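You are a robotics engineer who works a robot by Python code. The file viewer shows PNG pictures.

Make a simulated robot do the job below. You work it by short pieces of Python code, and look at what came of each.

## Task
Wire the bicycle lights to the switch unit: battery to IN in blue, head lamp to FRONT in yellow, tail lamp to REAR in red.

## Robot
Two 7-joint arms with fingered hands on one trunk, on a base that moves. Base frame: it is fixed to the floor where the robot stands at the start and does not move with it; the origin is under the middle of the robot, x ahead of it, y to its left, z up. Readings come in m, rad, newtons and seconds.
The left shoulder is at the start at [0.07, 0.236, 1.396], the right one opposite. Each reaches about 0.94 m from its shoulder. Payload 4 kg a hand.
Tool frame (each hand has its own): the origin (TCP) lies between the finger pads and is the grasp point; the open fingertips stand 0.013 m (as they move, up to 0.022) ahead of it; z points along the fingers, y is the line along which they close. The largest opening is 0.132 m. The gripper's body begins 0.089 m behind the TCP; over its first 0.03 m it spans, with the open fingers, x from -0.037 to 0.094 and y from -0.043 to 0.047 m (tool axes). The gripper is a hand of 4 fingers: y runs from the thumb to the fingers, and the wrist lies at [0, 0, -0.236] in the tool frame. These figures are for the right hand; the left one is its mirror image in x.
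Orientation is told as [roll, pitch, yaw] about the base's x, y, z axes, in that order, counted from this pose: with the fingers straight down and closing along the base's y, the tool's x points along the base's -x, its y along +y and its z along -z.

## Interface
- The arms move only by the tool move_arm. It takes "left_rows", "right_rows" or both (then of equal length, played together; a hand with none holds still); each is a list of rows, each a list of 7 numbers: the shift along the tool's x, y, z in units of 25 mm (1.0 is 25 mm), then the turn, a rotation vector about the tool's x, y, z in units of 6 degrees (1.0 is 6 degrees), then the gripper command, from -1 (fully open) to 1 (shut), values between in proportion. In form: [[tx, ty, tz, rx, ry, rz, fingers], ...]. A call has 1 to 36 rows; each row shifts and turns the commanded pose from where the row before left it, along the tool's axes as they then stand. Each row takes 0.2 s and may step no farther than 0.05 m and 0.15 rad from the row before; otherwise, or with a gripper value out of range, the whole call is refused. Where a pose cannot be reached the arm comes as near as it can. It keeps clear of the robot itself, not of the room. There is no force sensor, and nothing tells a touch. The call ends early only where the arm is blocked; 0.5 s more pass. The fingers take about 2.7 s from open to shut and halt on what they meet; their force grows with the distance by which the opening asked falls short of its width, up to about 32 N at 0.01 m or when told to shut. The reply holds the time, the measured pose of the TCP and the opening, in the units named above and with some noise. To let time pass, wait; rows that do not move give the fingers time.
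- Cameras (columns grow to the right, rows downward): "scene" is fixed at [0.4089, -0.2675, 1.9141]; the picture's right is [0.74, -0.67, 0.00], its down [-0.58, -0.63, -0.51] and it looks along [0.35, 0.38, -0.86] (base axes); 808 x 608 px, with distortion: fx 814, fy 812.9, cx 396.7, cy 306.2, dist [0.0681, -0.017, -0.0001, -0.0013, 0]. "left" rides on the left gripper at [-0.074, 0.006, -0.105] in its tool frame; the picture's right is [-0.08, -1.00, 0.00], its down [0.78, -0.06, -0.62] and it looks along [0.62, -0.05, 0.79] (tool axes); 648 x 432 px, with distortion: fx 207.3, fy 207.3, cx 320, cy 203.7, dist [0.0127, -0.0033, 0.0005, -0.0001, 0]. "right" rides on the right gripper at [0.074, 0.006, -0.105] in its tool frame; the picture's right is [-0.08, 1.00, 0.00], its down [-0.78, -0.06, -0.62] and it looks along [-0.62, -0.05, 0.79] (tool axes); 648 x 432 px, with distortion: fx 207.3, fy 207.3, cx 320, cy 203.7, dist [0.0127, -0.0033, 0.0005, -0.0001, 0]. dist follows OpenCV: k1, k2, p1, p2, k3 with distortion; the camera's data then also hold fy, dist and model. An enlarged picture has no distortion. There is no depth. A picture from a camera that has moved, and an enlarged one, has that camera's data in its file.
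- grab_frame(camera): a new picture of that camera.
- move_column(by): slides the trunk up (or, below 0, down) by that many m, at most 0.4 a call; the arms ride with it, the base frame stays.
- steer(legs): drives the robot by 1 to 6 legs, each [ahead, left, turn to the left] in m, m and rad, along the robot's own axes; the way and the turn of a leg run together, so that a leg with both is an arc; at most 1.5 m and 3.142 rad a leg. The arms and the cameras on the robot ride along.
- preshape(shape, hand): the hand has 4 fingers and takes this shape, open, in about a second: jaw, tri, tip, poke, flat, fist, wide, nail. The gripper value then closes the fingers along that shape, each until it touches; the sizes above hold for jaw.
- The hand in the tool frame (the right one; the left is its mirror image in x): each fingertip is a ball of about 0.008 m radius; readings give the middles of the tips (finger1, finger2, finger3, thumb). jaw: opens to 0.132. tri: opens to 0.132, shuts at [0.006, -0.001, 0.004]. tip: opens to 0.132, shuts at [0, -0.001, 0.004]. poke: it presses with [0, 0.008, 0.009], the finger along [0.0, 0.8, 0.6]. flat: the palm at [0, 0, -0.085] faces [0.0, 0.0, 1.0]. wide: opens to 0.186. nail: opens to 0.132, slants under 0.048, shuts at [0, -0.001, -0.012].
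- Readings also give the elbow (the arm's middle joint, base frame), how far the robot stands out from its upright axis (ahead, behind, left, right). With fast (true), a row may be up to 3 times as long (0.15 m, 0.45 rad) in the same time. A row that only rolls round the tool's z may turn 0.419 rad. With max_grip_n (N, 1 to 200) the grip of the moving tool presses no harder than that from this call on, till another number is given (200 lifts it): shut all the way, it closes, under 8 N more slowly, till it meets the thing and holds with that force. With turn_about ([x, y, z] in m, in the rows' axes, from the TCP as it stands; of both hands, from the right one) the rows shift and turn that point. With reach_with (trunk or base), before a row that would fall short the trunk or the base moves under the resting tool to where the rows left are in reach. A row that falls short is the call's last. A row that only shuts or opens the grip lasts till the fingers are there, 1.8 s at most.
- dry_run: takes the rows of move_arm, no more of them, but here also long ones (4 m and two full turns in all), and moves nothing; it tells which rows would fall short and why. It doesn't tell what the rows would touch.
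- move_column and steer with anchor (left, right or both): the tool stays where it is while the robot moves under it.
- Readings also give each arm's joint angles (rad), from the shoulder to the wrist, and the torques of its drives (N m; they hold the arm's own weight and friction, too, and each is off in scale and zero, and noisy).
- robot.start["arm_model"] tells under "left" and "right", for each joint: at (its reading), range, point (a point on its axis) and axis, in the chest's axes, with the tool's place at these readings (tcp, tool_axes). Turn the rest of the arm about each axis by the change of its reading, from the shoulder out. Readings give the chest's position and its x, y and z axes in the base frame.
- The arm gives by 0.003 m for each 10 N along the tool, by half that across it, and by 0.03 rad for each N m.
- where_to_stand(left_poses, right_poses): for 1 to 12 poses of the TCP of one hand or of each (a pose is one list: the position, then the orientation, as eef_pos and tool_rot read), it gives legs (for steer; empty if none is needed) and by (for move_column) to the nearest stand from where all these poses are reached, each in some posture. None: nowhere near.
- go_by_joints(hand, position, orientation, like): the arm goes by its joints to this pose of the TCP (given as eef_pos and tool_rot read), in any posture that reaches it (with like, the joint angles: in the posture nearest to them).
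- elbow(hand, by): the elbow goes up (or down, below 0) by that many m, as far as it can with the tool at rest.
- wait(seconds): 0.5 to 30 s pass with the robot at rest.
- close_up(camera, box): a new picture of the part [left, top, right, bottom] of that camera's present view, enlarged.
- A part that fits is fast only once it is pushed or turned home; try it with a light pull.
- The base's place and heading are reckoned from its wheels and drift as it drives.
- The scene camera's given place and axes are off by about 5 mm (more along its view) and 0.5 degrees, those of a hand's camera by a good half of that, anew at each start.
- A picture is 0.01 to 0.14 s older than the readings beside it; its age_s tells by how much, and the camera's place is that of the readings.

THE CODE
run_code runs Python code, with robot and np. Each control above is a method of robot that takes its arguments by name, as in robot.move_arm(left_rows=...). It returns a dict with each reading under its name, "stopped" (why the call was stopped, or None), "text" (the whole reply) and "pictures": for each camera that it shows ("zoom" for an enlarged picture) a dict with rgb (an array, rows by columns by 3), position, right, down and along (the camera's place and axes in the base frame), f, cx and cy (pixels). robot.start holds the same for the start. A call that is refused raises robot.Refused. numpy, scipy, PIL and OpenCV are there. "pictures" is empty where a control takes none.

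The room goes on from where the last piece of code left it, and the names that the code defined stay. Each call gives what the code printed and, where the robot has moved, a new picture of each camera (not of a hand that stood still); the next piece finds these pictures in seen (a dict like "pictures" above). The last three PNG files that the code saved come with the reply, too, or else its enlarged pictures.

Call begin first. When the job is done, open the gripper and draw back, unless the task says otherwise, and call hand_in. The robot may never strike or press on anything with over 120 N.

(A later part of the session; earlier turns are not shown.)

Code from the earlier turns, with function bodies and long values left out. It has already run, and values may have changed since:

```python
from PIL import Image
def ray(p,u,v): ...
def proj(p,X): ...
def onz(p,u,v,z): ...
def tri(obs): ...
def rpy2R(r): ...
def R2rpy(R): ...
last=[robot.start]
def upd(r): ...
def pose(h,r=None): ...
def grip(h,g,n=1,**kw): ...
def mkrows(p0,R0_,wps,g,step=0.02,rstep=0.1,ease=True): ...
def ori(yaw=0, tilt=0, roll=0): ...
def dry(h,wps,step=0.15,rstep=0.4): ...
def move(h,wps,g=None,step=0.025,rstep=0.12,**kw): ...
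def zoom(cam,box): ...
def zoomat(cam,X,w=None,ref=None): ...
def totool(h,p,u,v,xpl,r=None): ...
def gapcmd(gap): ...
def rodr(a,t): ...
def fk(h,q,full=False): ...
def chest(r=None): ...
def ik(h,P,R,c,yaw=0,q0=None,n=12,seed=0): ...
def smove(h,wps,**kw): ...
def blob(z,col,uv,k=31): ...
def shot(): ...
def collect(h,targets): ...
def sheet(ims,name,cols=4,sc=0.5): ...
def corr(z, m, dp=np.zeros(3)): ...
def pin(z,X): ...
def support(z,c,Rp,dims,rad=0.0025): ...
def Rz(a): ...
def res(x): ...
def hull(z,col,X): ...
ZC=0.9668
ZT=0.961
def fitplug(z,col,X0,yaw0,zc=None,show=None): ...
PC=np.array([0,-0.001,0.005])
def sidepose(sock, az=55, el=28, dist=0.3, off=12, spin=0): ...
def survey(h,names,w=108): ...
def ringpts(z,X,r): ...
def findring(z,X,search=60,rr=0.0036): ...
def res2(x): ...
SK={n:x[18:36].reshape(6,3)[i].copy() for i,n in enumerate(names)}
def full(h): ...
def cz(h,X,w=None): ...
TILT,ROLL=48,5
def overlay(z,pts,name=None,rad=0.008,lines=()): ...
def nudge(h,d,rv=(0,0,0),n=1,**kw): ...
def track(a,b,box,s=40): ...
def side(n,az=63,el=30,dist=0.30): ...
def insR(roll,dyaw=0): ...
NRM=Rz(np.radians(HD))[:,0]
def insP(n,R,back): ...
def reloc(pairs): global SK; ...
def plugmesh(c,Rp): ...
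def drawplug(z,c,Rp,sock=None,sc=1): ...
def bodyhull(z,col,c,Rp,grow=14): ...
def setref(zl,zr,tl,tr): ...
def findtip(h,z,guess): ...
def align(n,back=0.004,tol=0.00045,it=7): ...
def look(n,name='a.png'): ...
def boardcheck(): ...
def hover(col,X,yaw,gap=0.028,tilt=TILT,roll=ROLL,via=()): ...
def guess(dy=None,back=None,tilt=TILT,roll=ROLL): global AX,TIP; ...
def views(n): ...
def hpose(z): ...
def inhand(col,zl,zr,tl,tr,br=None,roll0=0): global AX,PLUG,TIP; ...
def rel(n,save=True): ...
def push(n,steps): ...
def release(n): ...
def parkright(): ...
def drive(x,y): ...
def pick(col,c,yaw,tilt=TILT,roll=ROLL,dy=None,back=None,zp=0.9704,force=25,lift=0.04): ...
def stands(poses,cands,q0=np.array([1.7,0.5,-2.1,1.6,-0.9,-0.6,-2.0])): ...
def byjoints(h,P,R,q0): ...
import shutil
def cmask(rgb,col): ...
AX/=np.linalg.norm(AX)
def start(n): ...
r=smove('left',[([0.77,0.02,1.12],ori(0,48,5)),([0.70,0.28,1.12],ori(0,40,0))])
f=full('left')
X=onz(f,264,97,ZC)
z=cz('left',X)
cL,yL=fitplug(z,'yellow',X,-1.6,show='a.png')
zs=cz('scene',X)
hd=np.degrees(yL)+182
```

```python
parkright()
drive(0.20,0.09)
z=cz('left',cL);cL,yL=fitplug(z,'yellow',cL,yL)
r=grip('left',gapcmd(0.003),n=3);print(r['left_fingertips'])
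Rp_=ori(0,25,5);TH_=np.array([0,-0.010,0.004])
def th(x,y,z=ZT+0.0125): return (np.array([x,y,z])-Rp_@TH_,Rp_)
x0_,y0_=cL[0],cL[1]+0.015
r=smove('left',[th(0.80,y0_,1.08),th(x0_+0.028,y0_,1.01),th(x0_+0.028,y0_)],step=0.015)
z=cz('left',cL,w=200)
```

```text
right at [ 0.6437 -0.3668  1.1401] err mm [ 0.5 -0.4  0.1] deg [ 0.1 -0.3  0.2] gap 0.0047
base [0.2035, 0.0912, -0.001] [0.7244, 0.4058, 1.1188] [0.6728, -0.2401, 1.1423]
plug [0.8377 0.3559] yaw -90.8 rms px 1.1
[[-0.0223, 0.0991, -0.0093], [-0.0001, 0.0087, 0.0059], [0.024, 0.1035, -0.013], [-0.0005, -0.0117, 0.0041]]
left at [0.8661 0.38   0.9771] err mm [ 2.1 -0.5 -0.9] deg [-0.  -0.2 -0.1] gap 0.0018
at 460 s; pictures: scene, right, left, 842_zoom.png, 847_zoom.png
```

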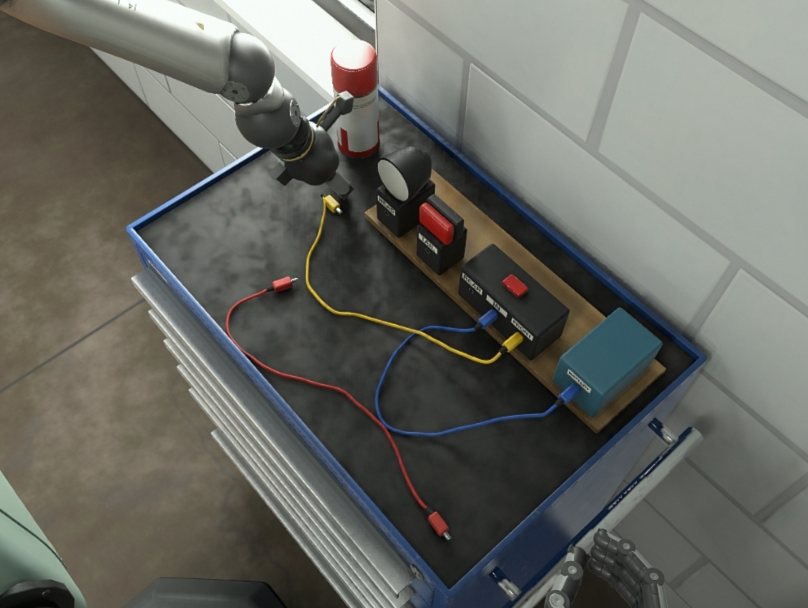

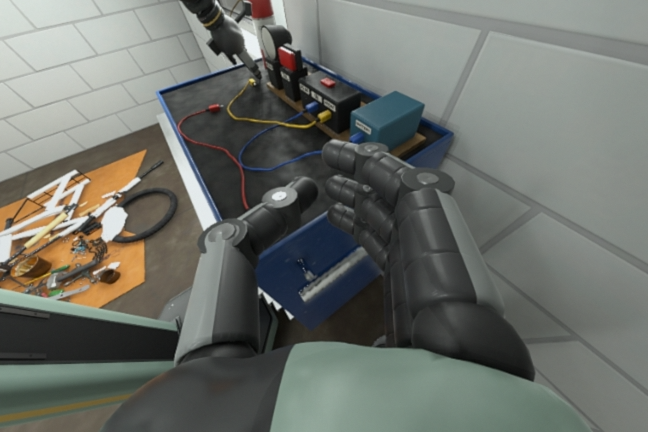

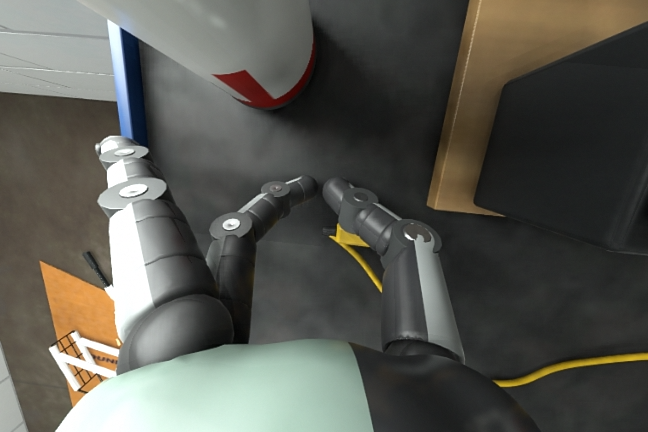

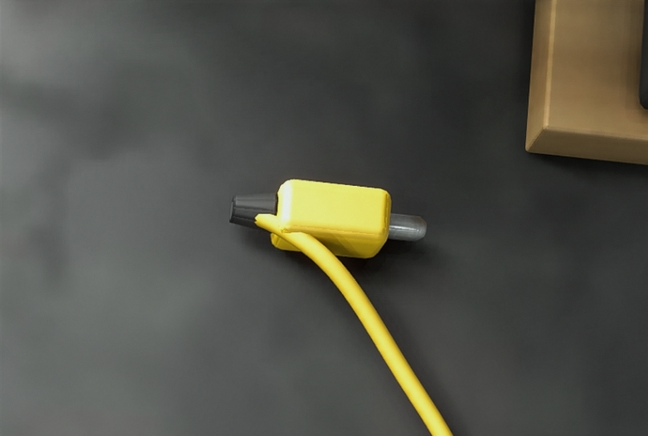

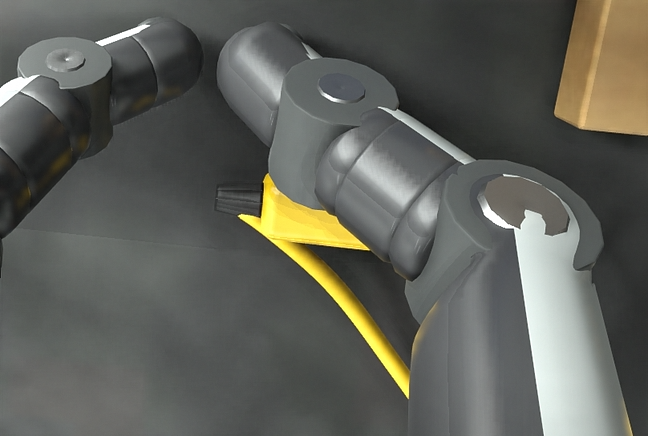

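```python
r=smove('left',[th(x0_+0.012,y0_+0.002),th(x0_-0.005,y0_+0.001),th(x0_-0.018,y0_-0.005)],step=0.004)
z=cz('left',cL,w=200);zs=cz('scene',cL)
```

```text
left at [0.8175 0.3757 0.9786] err mm [-0.5  0.2  0.6] deg [ 0.1 -0.1  0.3] gap 0.0018
at 463 s; pictures: scene, left, 852_zoom.png, 854_zoom.png
```

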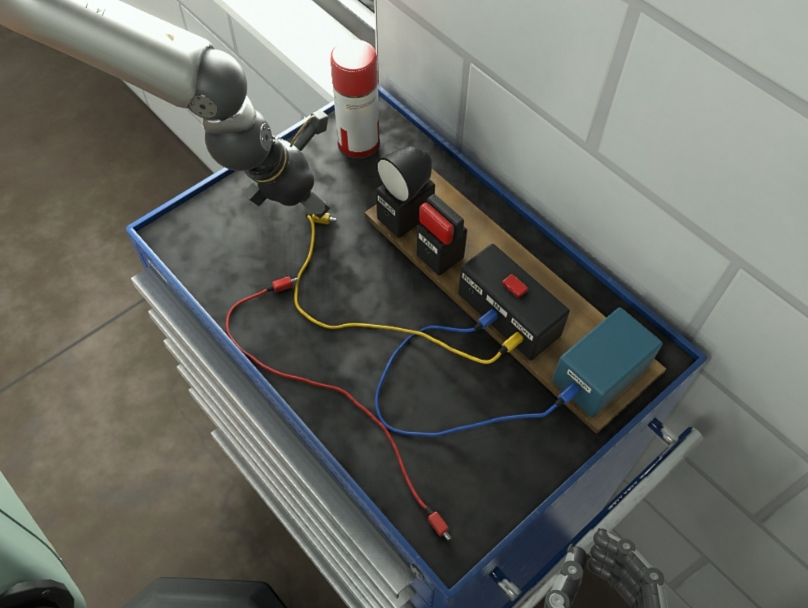

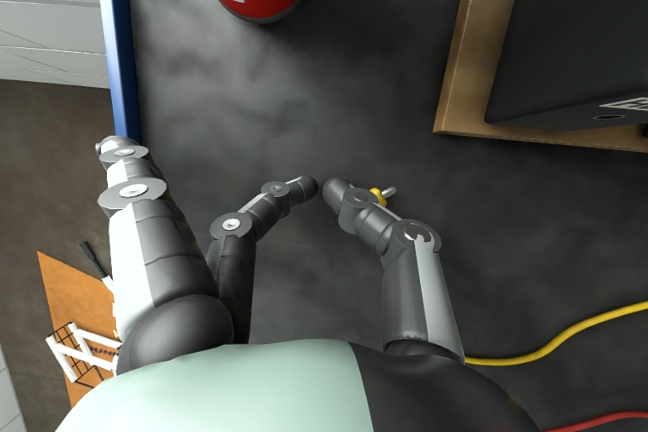

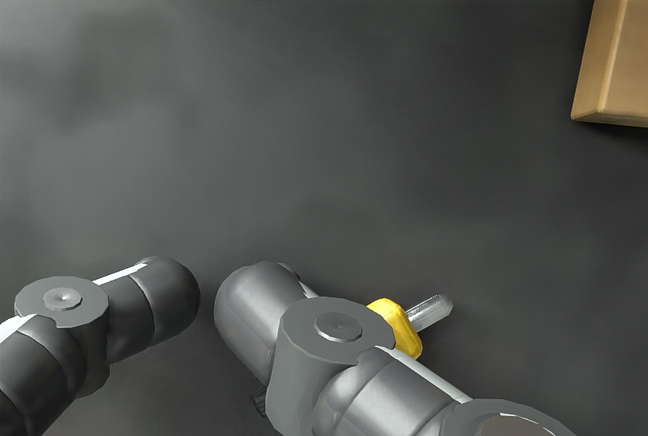

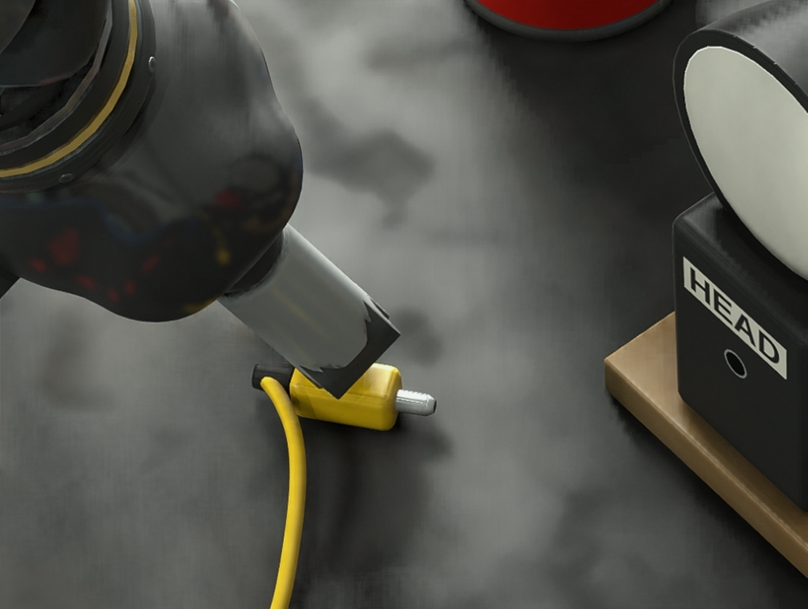

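```python
nudge('left',[0.004,0.006,0.0],n=2);nudge('left',[0,0,0.04],n=3)
Sc=full('scene');X=onz(Sc,323,218,ZC)
zs=cz('scene',X);cL,yL=fitplug(zs,'yellow',X,-0.95,show='a.png')
hd=np.degrees(yL)+182
r=smove('left',[([0.78,0.37,1.08],ori(20,15,4)),([0.78,0.37,1.08],ori(80,0,4)),([0.78,0.36,1.08],ori(hd,0,4))],rstep=0.14)
DY=2
cL,yLr=hover('yellow',cL,yL+np.pi,tilt=0,roll=4,gap=0.023)
DY=6
```

```text
plug [0.8113 0.3457] yaw -58.2 rms px 1.7
left at [0.7792 0.36   1.0823] err mm [-0.8  0.   2.3] deg [-0.1 -0.  -0.1] gap 0.0018
left at [0.8138 0.3417 1.0014] err mm [ 0.4  0.6 -0.5] deg [ 0.1 -0.  -0.2] gap 0.0219
[1.623, 0.496, -2.073, 1.197, -1.152, 0.279, -0.253]
plug [0.8099 0.3454] yaw 125.1 rms px 2.3
at 473 s; pictures: scene, left, a.png, b.png
```

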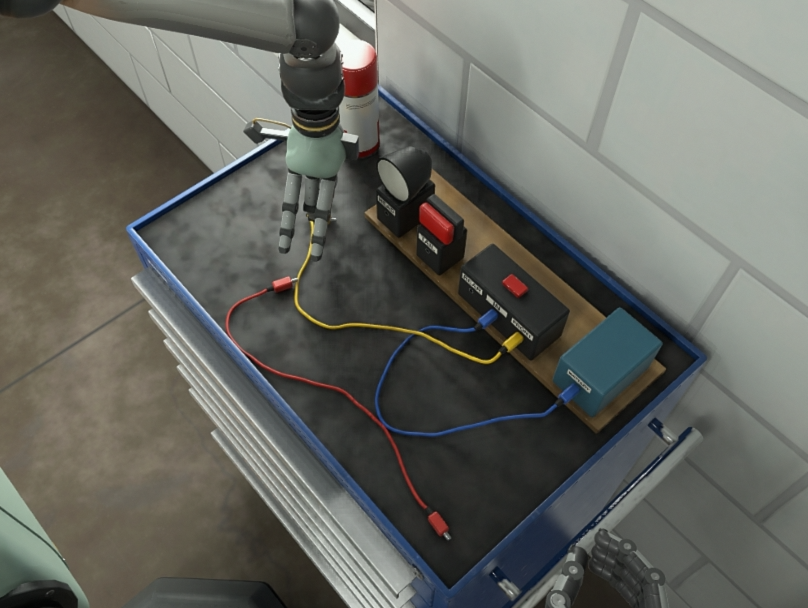

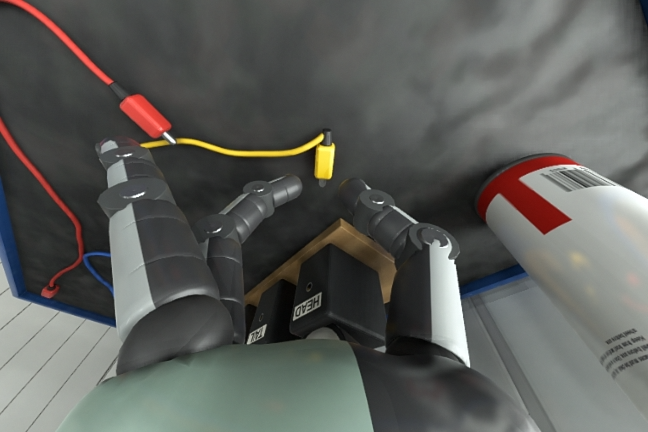

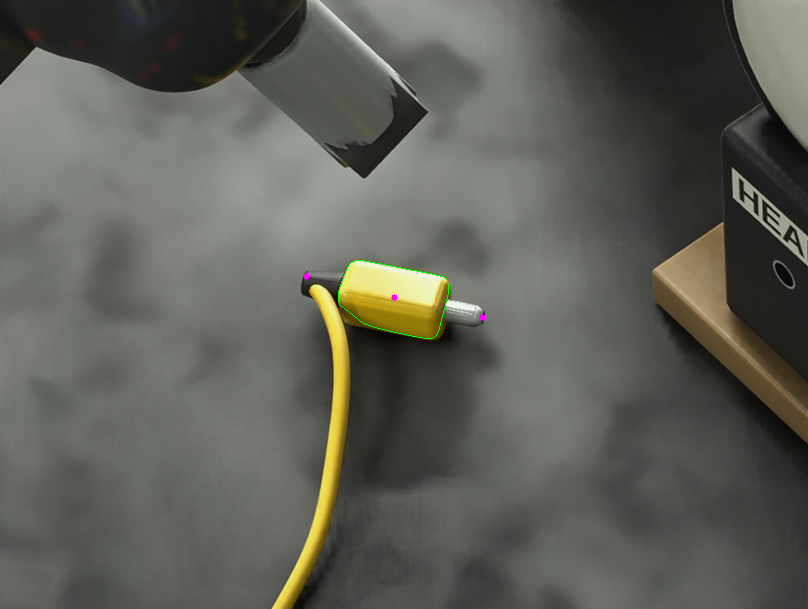

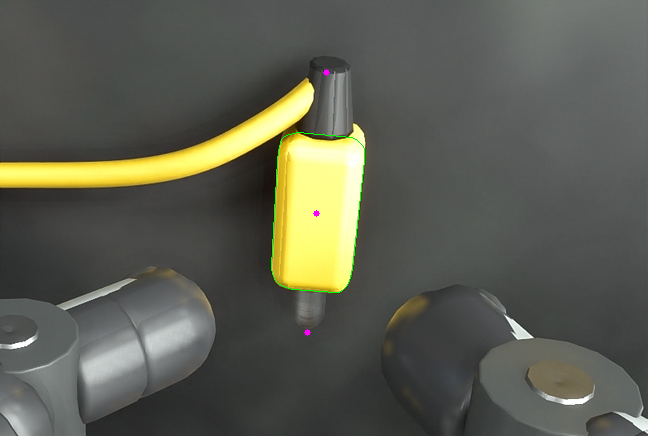

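```python
pick('yellow',cL,np.radians(123.5),tilt=0,roll=4,dy=1,back=0.005,zp=0.9715,force=22,lift=0.02)
if last[0]['left_finger_gap']>0.005:
    r=smove('left',[([0.79,0.37,1.0],ori(165,0,4)),([0.775,0.41,1.0],ori(235,0,4))],step=0.008,rstep=0.08)
    P,R=pose('left');z=cz('left',P+R@PC,w=200);Image.fromarray(z['rgb']).save('b.png')
```

```text
left at [0.8123 0.3401 0.9836] err mm [ 0.2 -0.8  1. ] deg [-0.   0.3  0.1] gap 0.0219
plug [0.8112 0.3459] yaw 124.0 rms px 3.1
plug [0.8103 0.3454] yaw 124.3 rms px 3.3
pinch rel plug mm [-4.1  0.7  5.4] TCP z 0.9772639370848766 0.9766 [22.68, -0.97, 5.78, -0.69, 0.1, 0.2, -0.16]
[[-0.0228, 0.0774, 0.004], [0.0004, 0.0116, 0.0048], [0.0236, 0.082, 0.0021], [0.0006, -0.0137, 0.0026]] 0.0077
gap 0.0077
left at [0.7736 0.4138 1.0004] err mm [-1.4  3.8  0.4] deg [-0.2  0.2  0.2] gap 0.0077
at 484 s; pictures: scene, left, a.png, b.png
```

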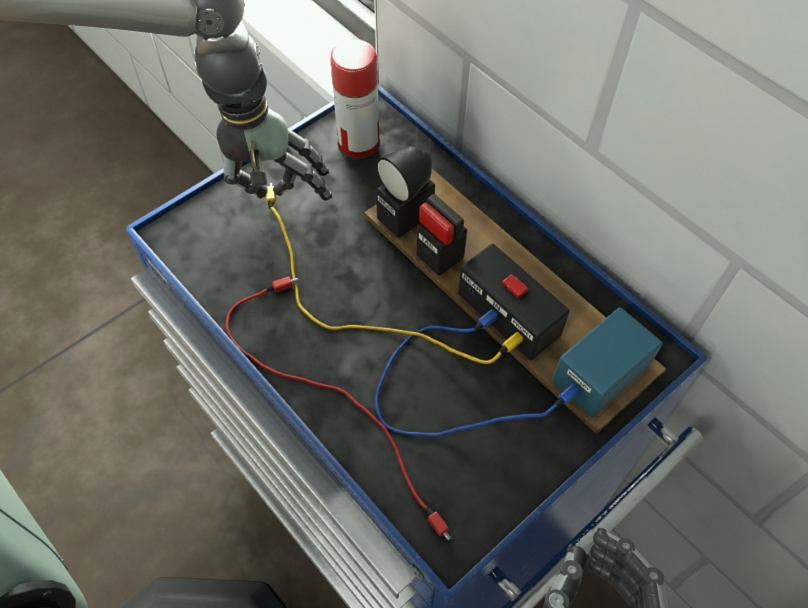

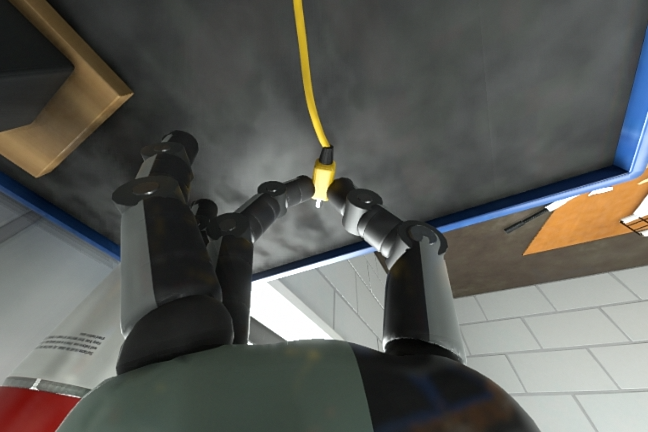

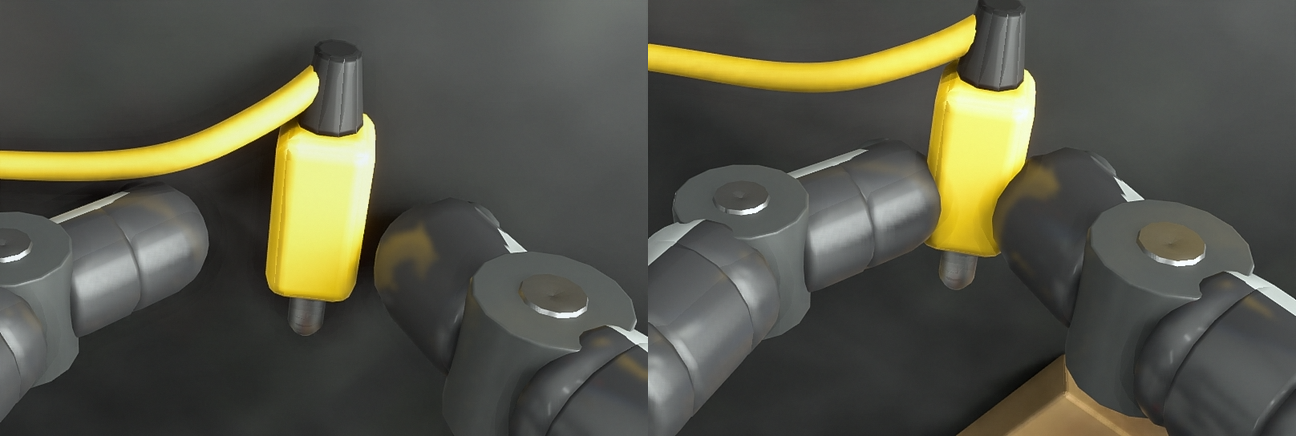

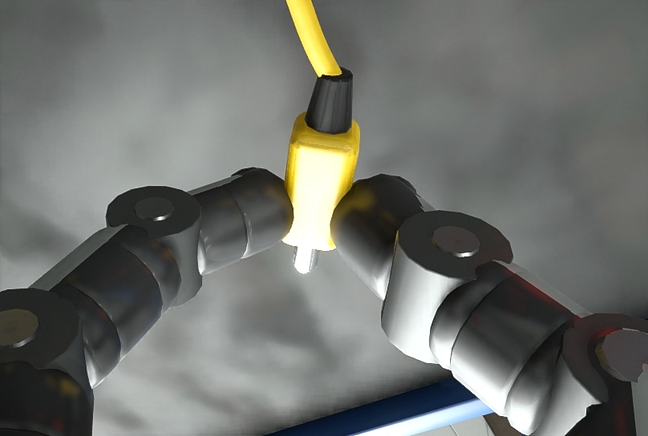

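```python
Rs=ori(210,0,4)
r=smove('left',[([0.79,0.385,0.998],Rs),([0.79,0.385,0.9785],Rs)],step=0.008,rstep=0.08)
grip('left',gapcmd(0.028),n=3)
r=smove('left',[([0.79,0.385,1.02],Rs),([0.75,0.37,1.10],Rs),([0.74,0.36,1.10],ori(110,0,4)),([0.74,0.36,1.10],ori(30,30,4))],rstep=0.14)
X=np.array([0.786,0.382,ZC]);z=cz('left',X,w=160);cL,yL=fitplug(z,'yellow',X,0.4,show='a.png')
```

```text
left at [0.79   0.3836 0.9788] err mm [ 0.  -1.4  0.3] deg [ 0.1  0.1 -0.2] gap 0.0077
left at [0.7411 0.3596 1.0987] err mm [ 1.1 -0.4 -1.3] deg [-0.2 -0.4 -0.2] gap 0.0288
plug [0.7919 0.387 ] yaw 5.6 rms px 1.0
at 495 s; pictures: scene, left, a.png
```

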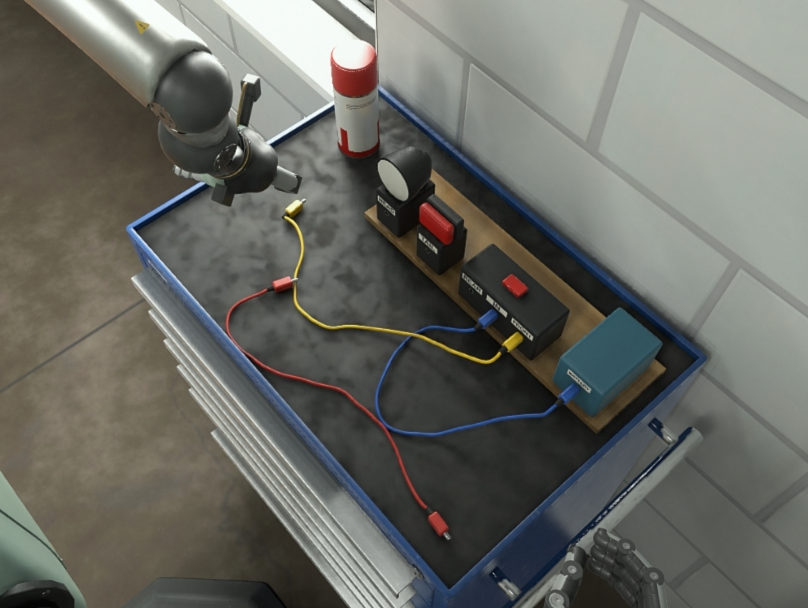

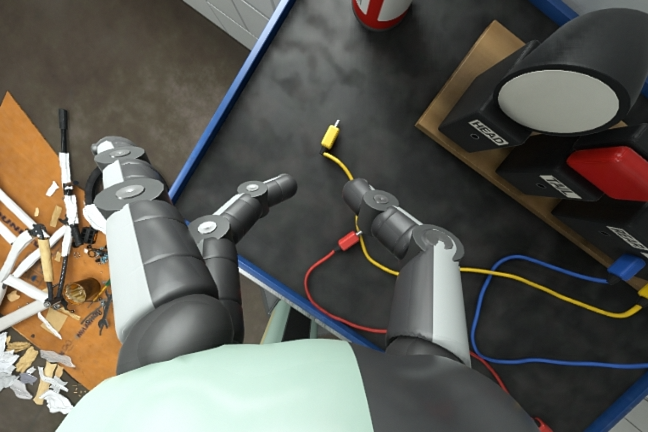

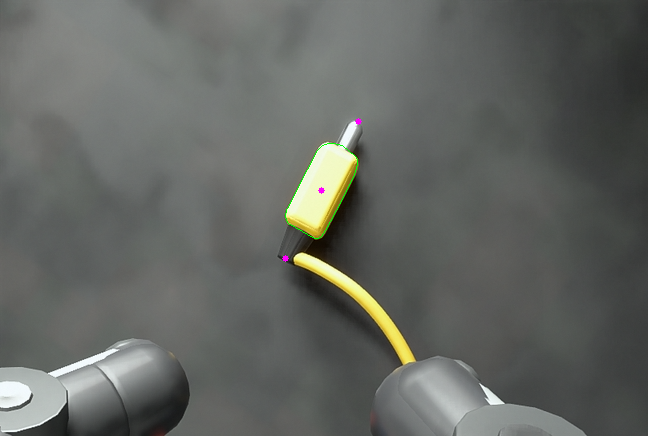

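```python
cL,yL=hover('yellow',cL,yL,gap=0.024)
pick('yellow',cL,yL,back=0.004)
```

```text
left at [0.784  0.3874 0.9991] err mm [ 0.8  0.9 -1.1] deg [0.2 0.4 0.3] gap 0.0226
[1.539, 0.86, -2.243, 1.979, -0.532, -1.066, -2.208]
plug [0.7918 0.3861] yaw 6.2 rms px 0.8
left at [0.784  0.3854 0.9807] err mm [ 0.  -0.2  0.9] deg [-0.2  0.  -0.2] gap 0.0226
plug [0.7933 0.3862] yaw 6.1 rms px 0.9
plug [0.7927 0.3869] yaw 6.1 rms px 1.1
pinch rel plug mm [-3.7 -0.8  6.4] TCP z 0.9765950667854693 0.9748 [14.2, -0.49, 4.44, 3.35, 0.26, -0.2, -0.14]
[[-0.023, 0.0823, 0.0025], [0.0003, 0.0099, 0.0047], [0.0232, 0.0871, 0.0007], [-0.0002, -0.0141, 0.0032]] 0.0096
gap 0.0087
at 506 s; pictures: scene, left, b.png, a.png
```

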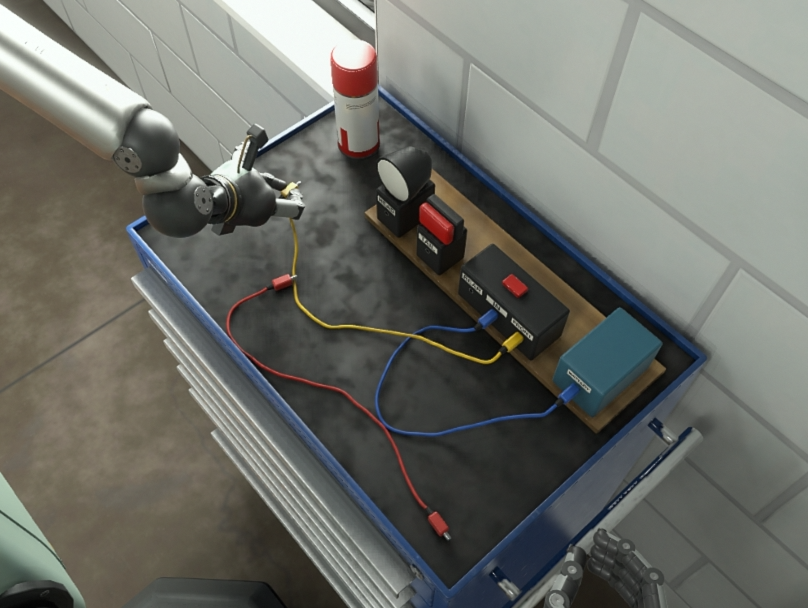

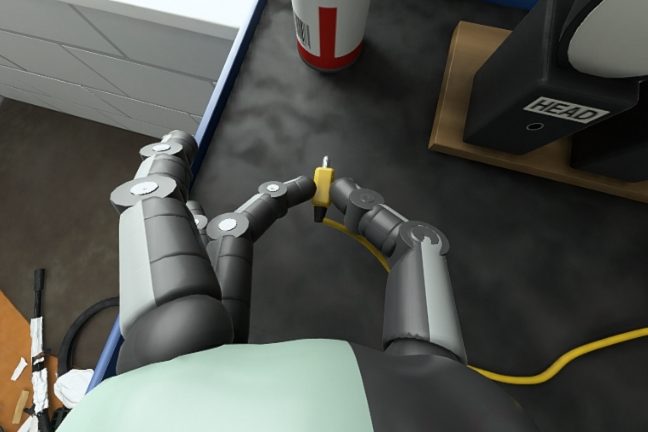

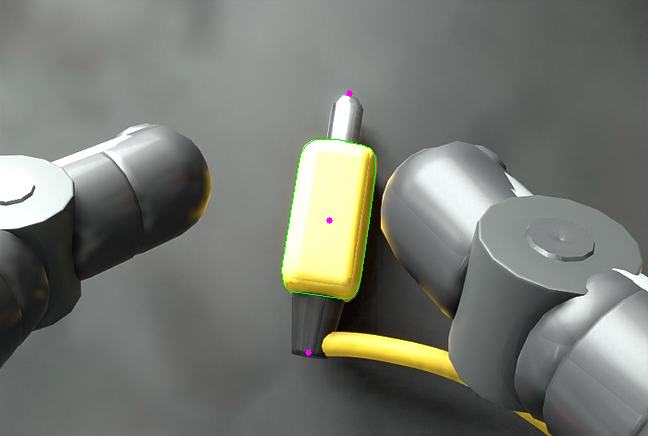

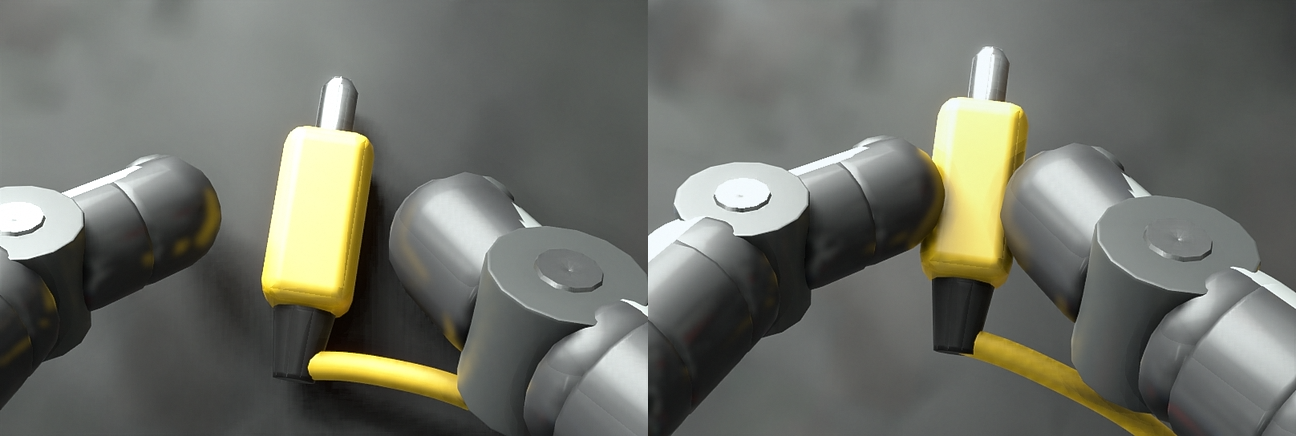

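```python
guess(back=0.004);Ri=insR(6)
r=smove('left',[([0.77,0.33,1.025],ori(8,TILT,6)),(insP('head',Ri,0.035),Ri)],step=0.012,rstep=0.06);print(r['left_joint angles'])
def side(n,az=63,el=30,dist=0.30):
    P,R=sidepose(SK[n],spin=180,el=el,az=az,off=8,dist=dist);P0,R0_=pose('right')
    return smove('right',[(P0+[0,0,max(0,1.10-P0[2])],R0_),(P+[-0.01,-0.01,0.05],R),(P,R)])
side('head')
reloc([('left','head'),('left','tail'),('right','head'),('right','tail')])
r=smove('left',[(insP('head',Ri,0.02),Ri)],step=0.006)
zl,zr=views('head')
```

```text
left at [0.7997 0.2645 1.0187] err mm [ 1.  -0.3  1.4] deg [0.3 0.1 0.2] gap 0.0087
[1.368, 0.613, -1.895, 1.909, -0.997, -1.134, -1.979]
right at [0.7734 0.0972 1.0516] err mm [0.4 0.2 0.1] deg [-0.1  0.   0.1] gap 0.0047
left head 73 [ -2.2 -19.2]
left tail 82 [ -1.8 -18.2]
right head 37 [3.2 5. ]
right tail 61 [3.  5.5]
shift mm [ 1.2525  0.1839 -0.2663] res [ 0.4  2.2 -0.2  1.7  0.6 -2.1  0.7 -2.2 -0.5]
left at [0.8143 0.2649 1.0167] err mm [-0.7  0.1 -0.4] deg [-0.2 -0.2  0.2] gap 0.0081
guess px [[347.9451  73.2172]] [[323.8701 217.1259]]
at 515 s; pictures: scene, right, left, a.png, b.png
```

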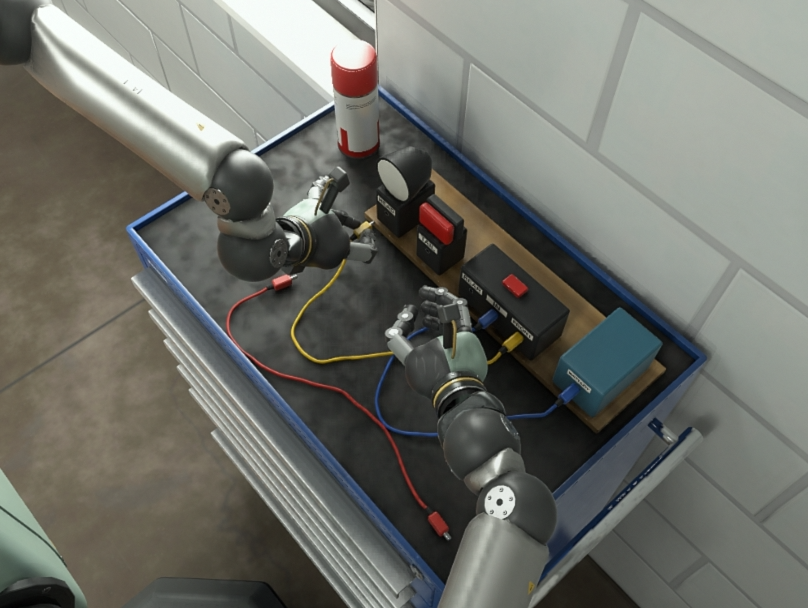

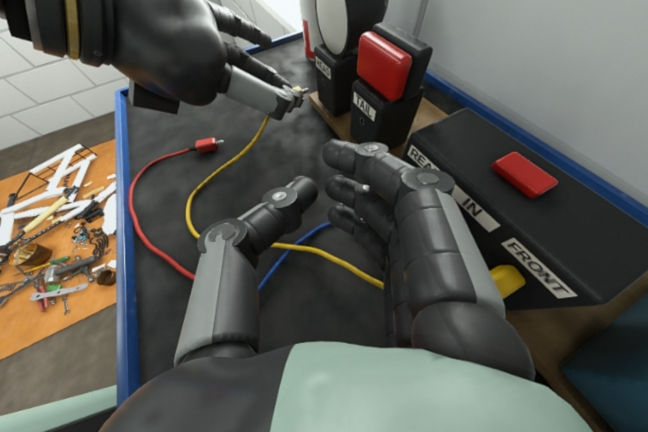

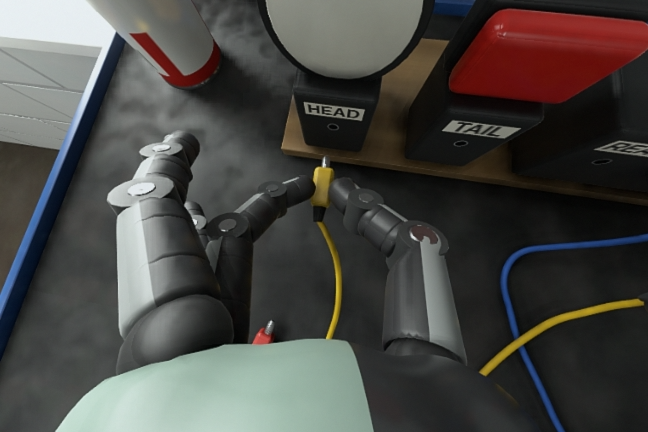

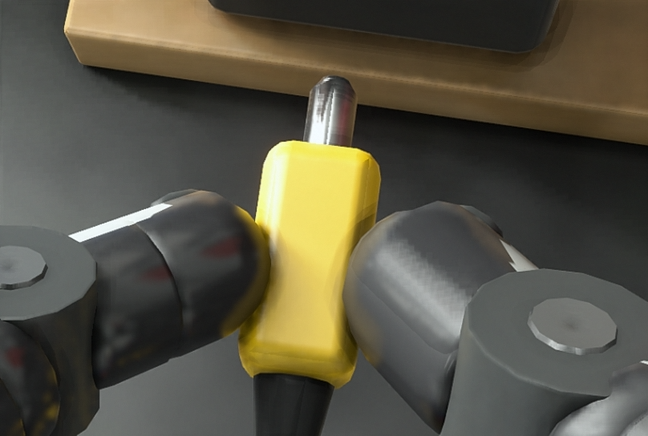

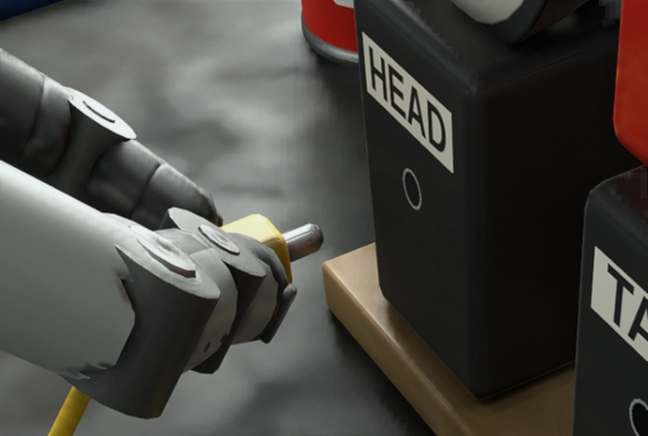

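```python
inhand('yellow',zl,zr,(334,79),(321,235),(286,248));shutil.copy('b.png','c.png')
Ri=insR(6)
r=smove('left',[(insP('head',Ri,0.016),Ri)],step=0.004,rstep=0.04)
zl,zr=views('head')
```

```text
tri err [0.0006, 0.0006] TIP [-0.0122 -0.002   0.0299] centre [ 0.0017 -0.0004  0.0121] yaw 1.8 pitch up -4.1 turn [2.  4.5 2.2] rms 0.61
left at [0.8212 0.2632 1.0174] err mm [ 2.5 -0.3 -0.4] deg [ 0.2 -0.1 -0.2] gap 0.0081
guess px [[342.1063  81.2597]] [[323.6639 216.9874]]
at 516 s; pictures: scene, left, c.png, a.png, b.png
```

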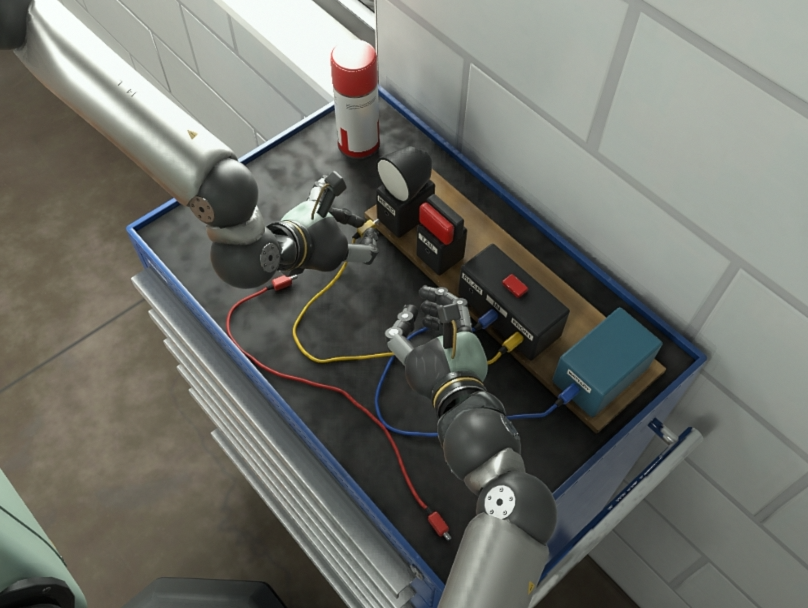

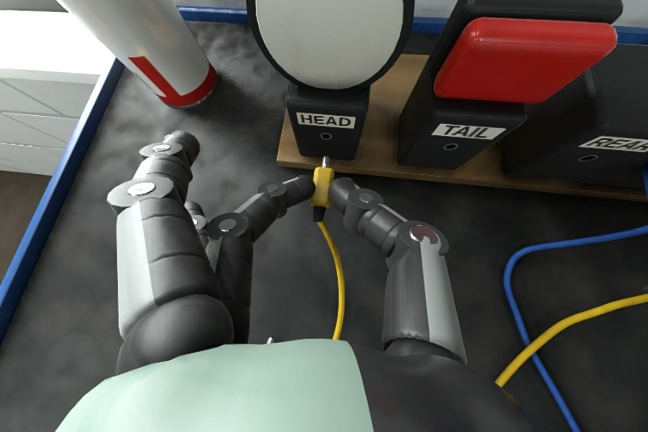

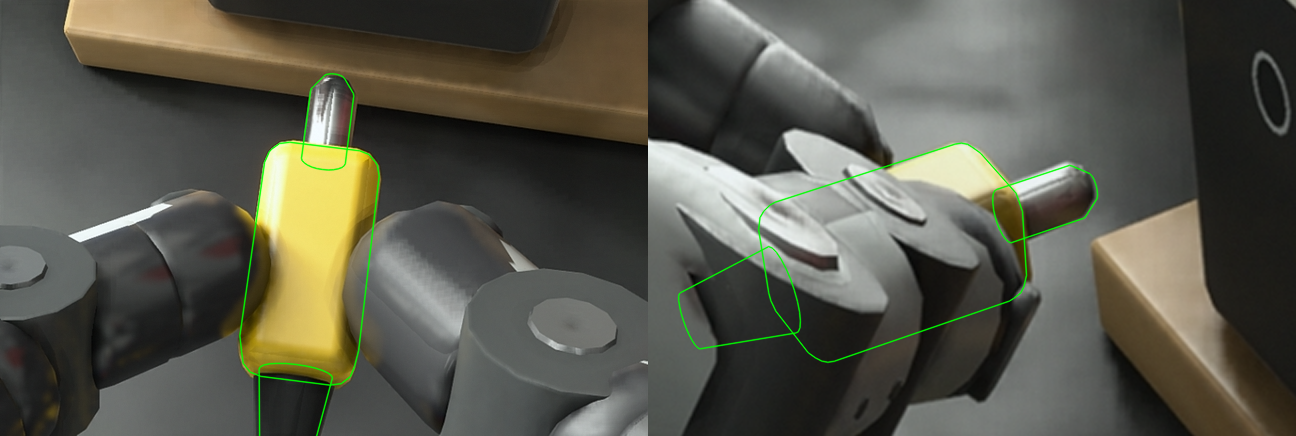

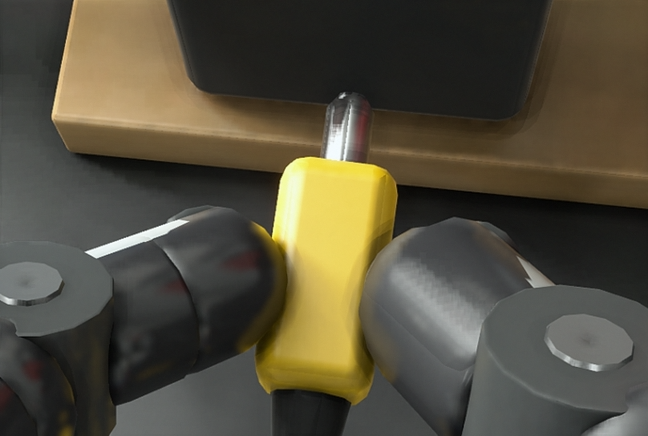

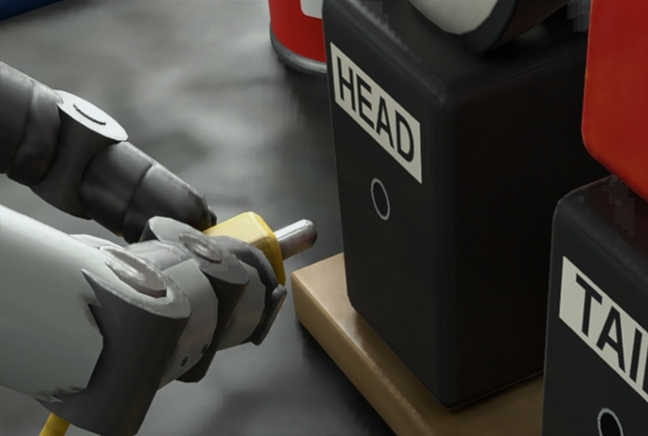

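```python
inhand('yellow',zl,zr,(351,95),(315,230),(279,244.5));shutil.copy('b.png','c.png')
a=hpose(zl)[1]@AX
if abs(a[2])<0.045 and abs(a[1]-NRM[1])<0.04: start('head')
```

```text
tri err [0.0008, 0.0008] TIP [-0.0122 -0.002   0.0299] centre [ 0.0016 -0.0004  0.0119] yaw -1.0 pitch up -0.1 turn [ 1.8  0.2 -0.1] rms 0.66
tip-socket mm (in,left,up) [-15.81  -2.01  -0.12] by readings [-15.3  -1.5  -0. ] res px 0.5 [(1.0, 65), array([-0.4,  0.1]), (0.99, 34)]
tip-socket mm (in,left,up) [-4.89 -0.65 -0.31] by readings [-4.4 -0.5  0. ] res px 0.6 [(0.99, 56), array([-0. ,  0.2]), (0.9, 29)]
tip-socket mm (in,left,up) [-4.46 -0.03 -0.34] by readings [-3.9  0.  -0.2] res px 0.6 [(1.0, 55), array([ 0.3, -0. ]), (0.9, 30)]
[19.28, 0.39, 6.52, 2.11, 0.79, -0.67, -0.17]
tip by readings [3.6 1.2 0.5] torq [20.17, -0.32, 7.73, 1.44, 0.76, -1.08, -0.09] idle [-0.0225, 0.0765, 0.0042]
at 519 s; pictures: scene, left, c.png, a.png, b.png
```

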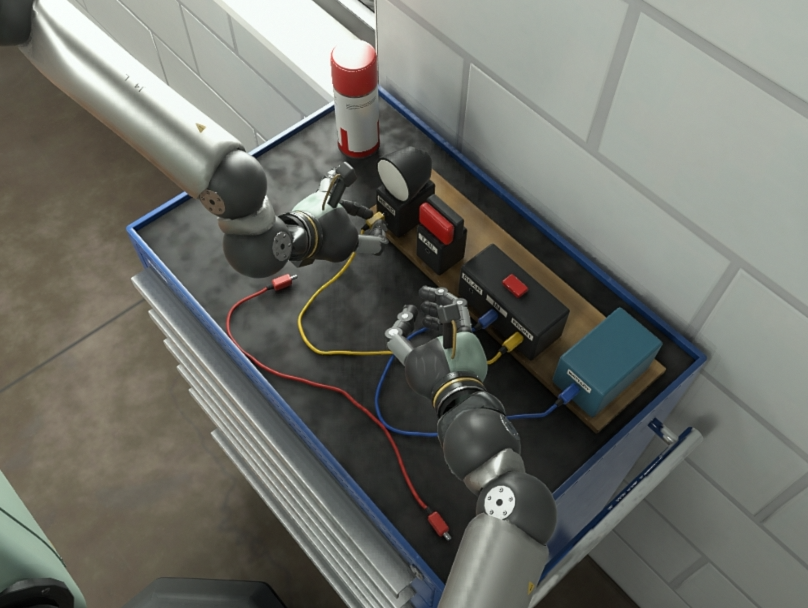

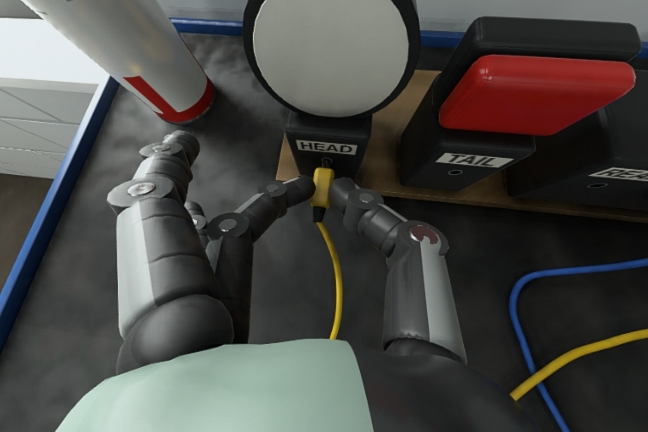

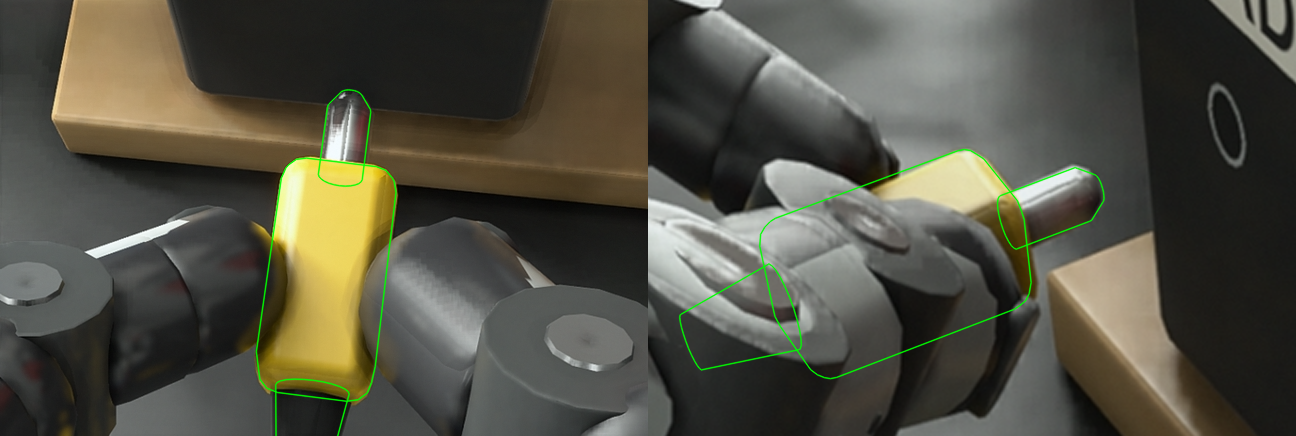

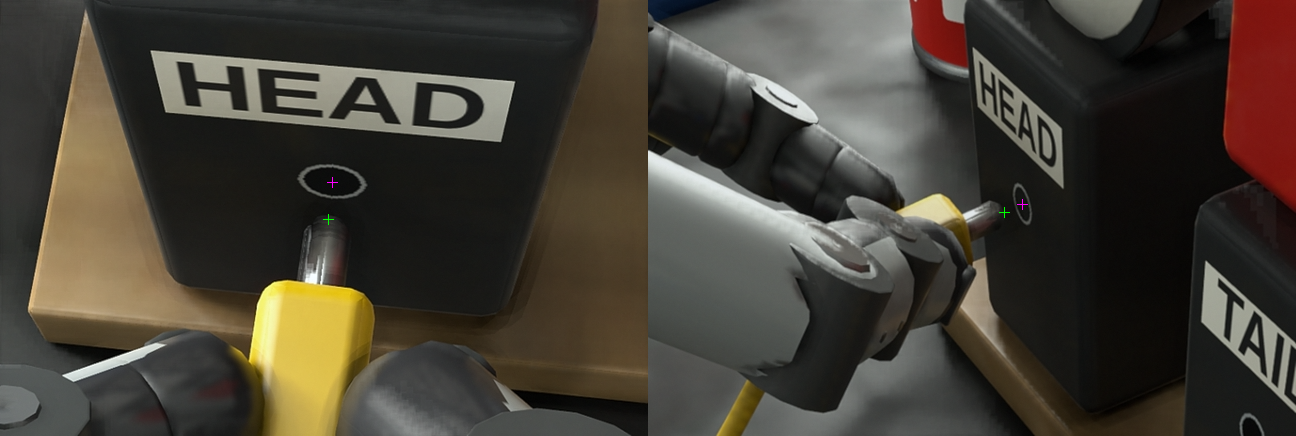

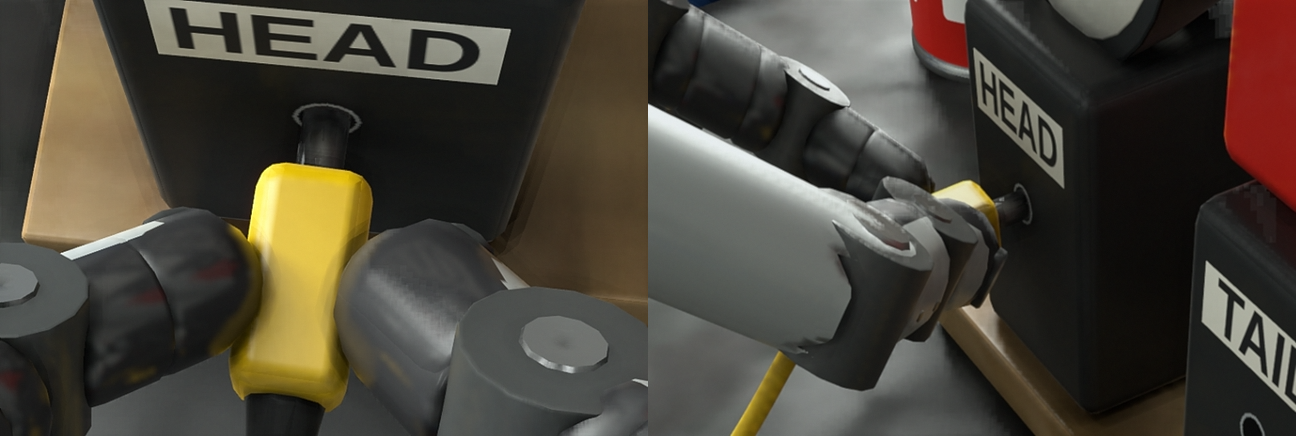

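```python
push('head',[0.005,0.004,0.003,0.003])
```

```text
tip by readings [ 7.3  0.4 -0.2] torq [21.16, -0.84, 8.73, -0.12, 1.21, -1.28, -0.06] idle [-0.0235, 0.0776, 0.0036]
tip by readings [ 7.6  0.6 -0.6] torq [23.22, -0.2, 9.17, -1.22, 1.38, -1.36, -0.14] idle [-0.0235, 0.0776, 0.0036]
tip by readings [12.9  0.6 -0.5] torq [22.02, 0.12, 8.67, -1.29, 1.34, -1.49, -0.11] idle [-0.0235, 0.0776, 0.0036]
tip by readings [13.3  0.6 -0.4] torq [25.03, 1.27, 8.58, -2.97, 1.71, -2.0, -0.18] idle [-0.0235, 0.0776, 0.0036]
at 522 s; pictures: scene, left, a.png
```

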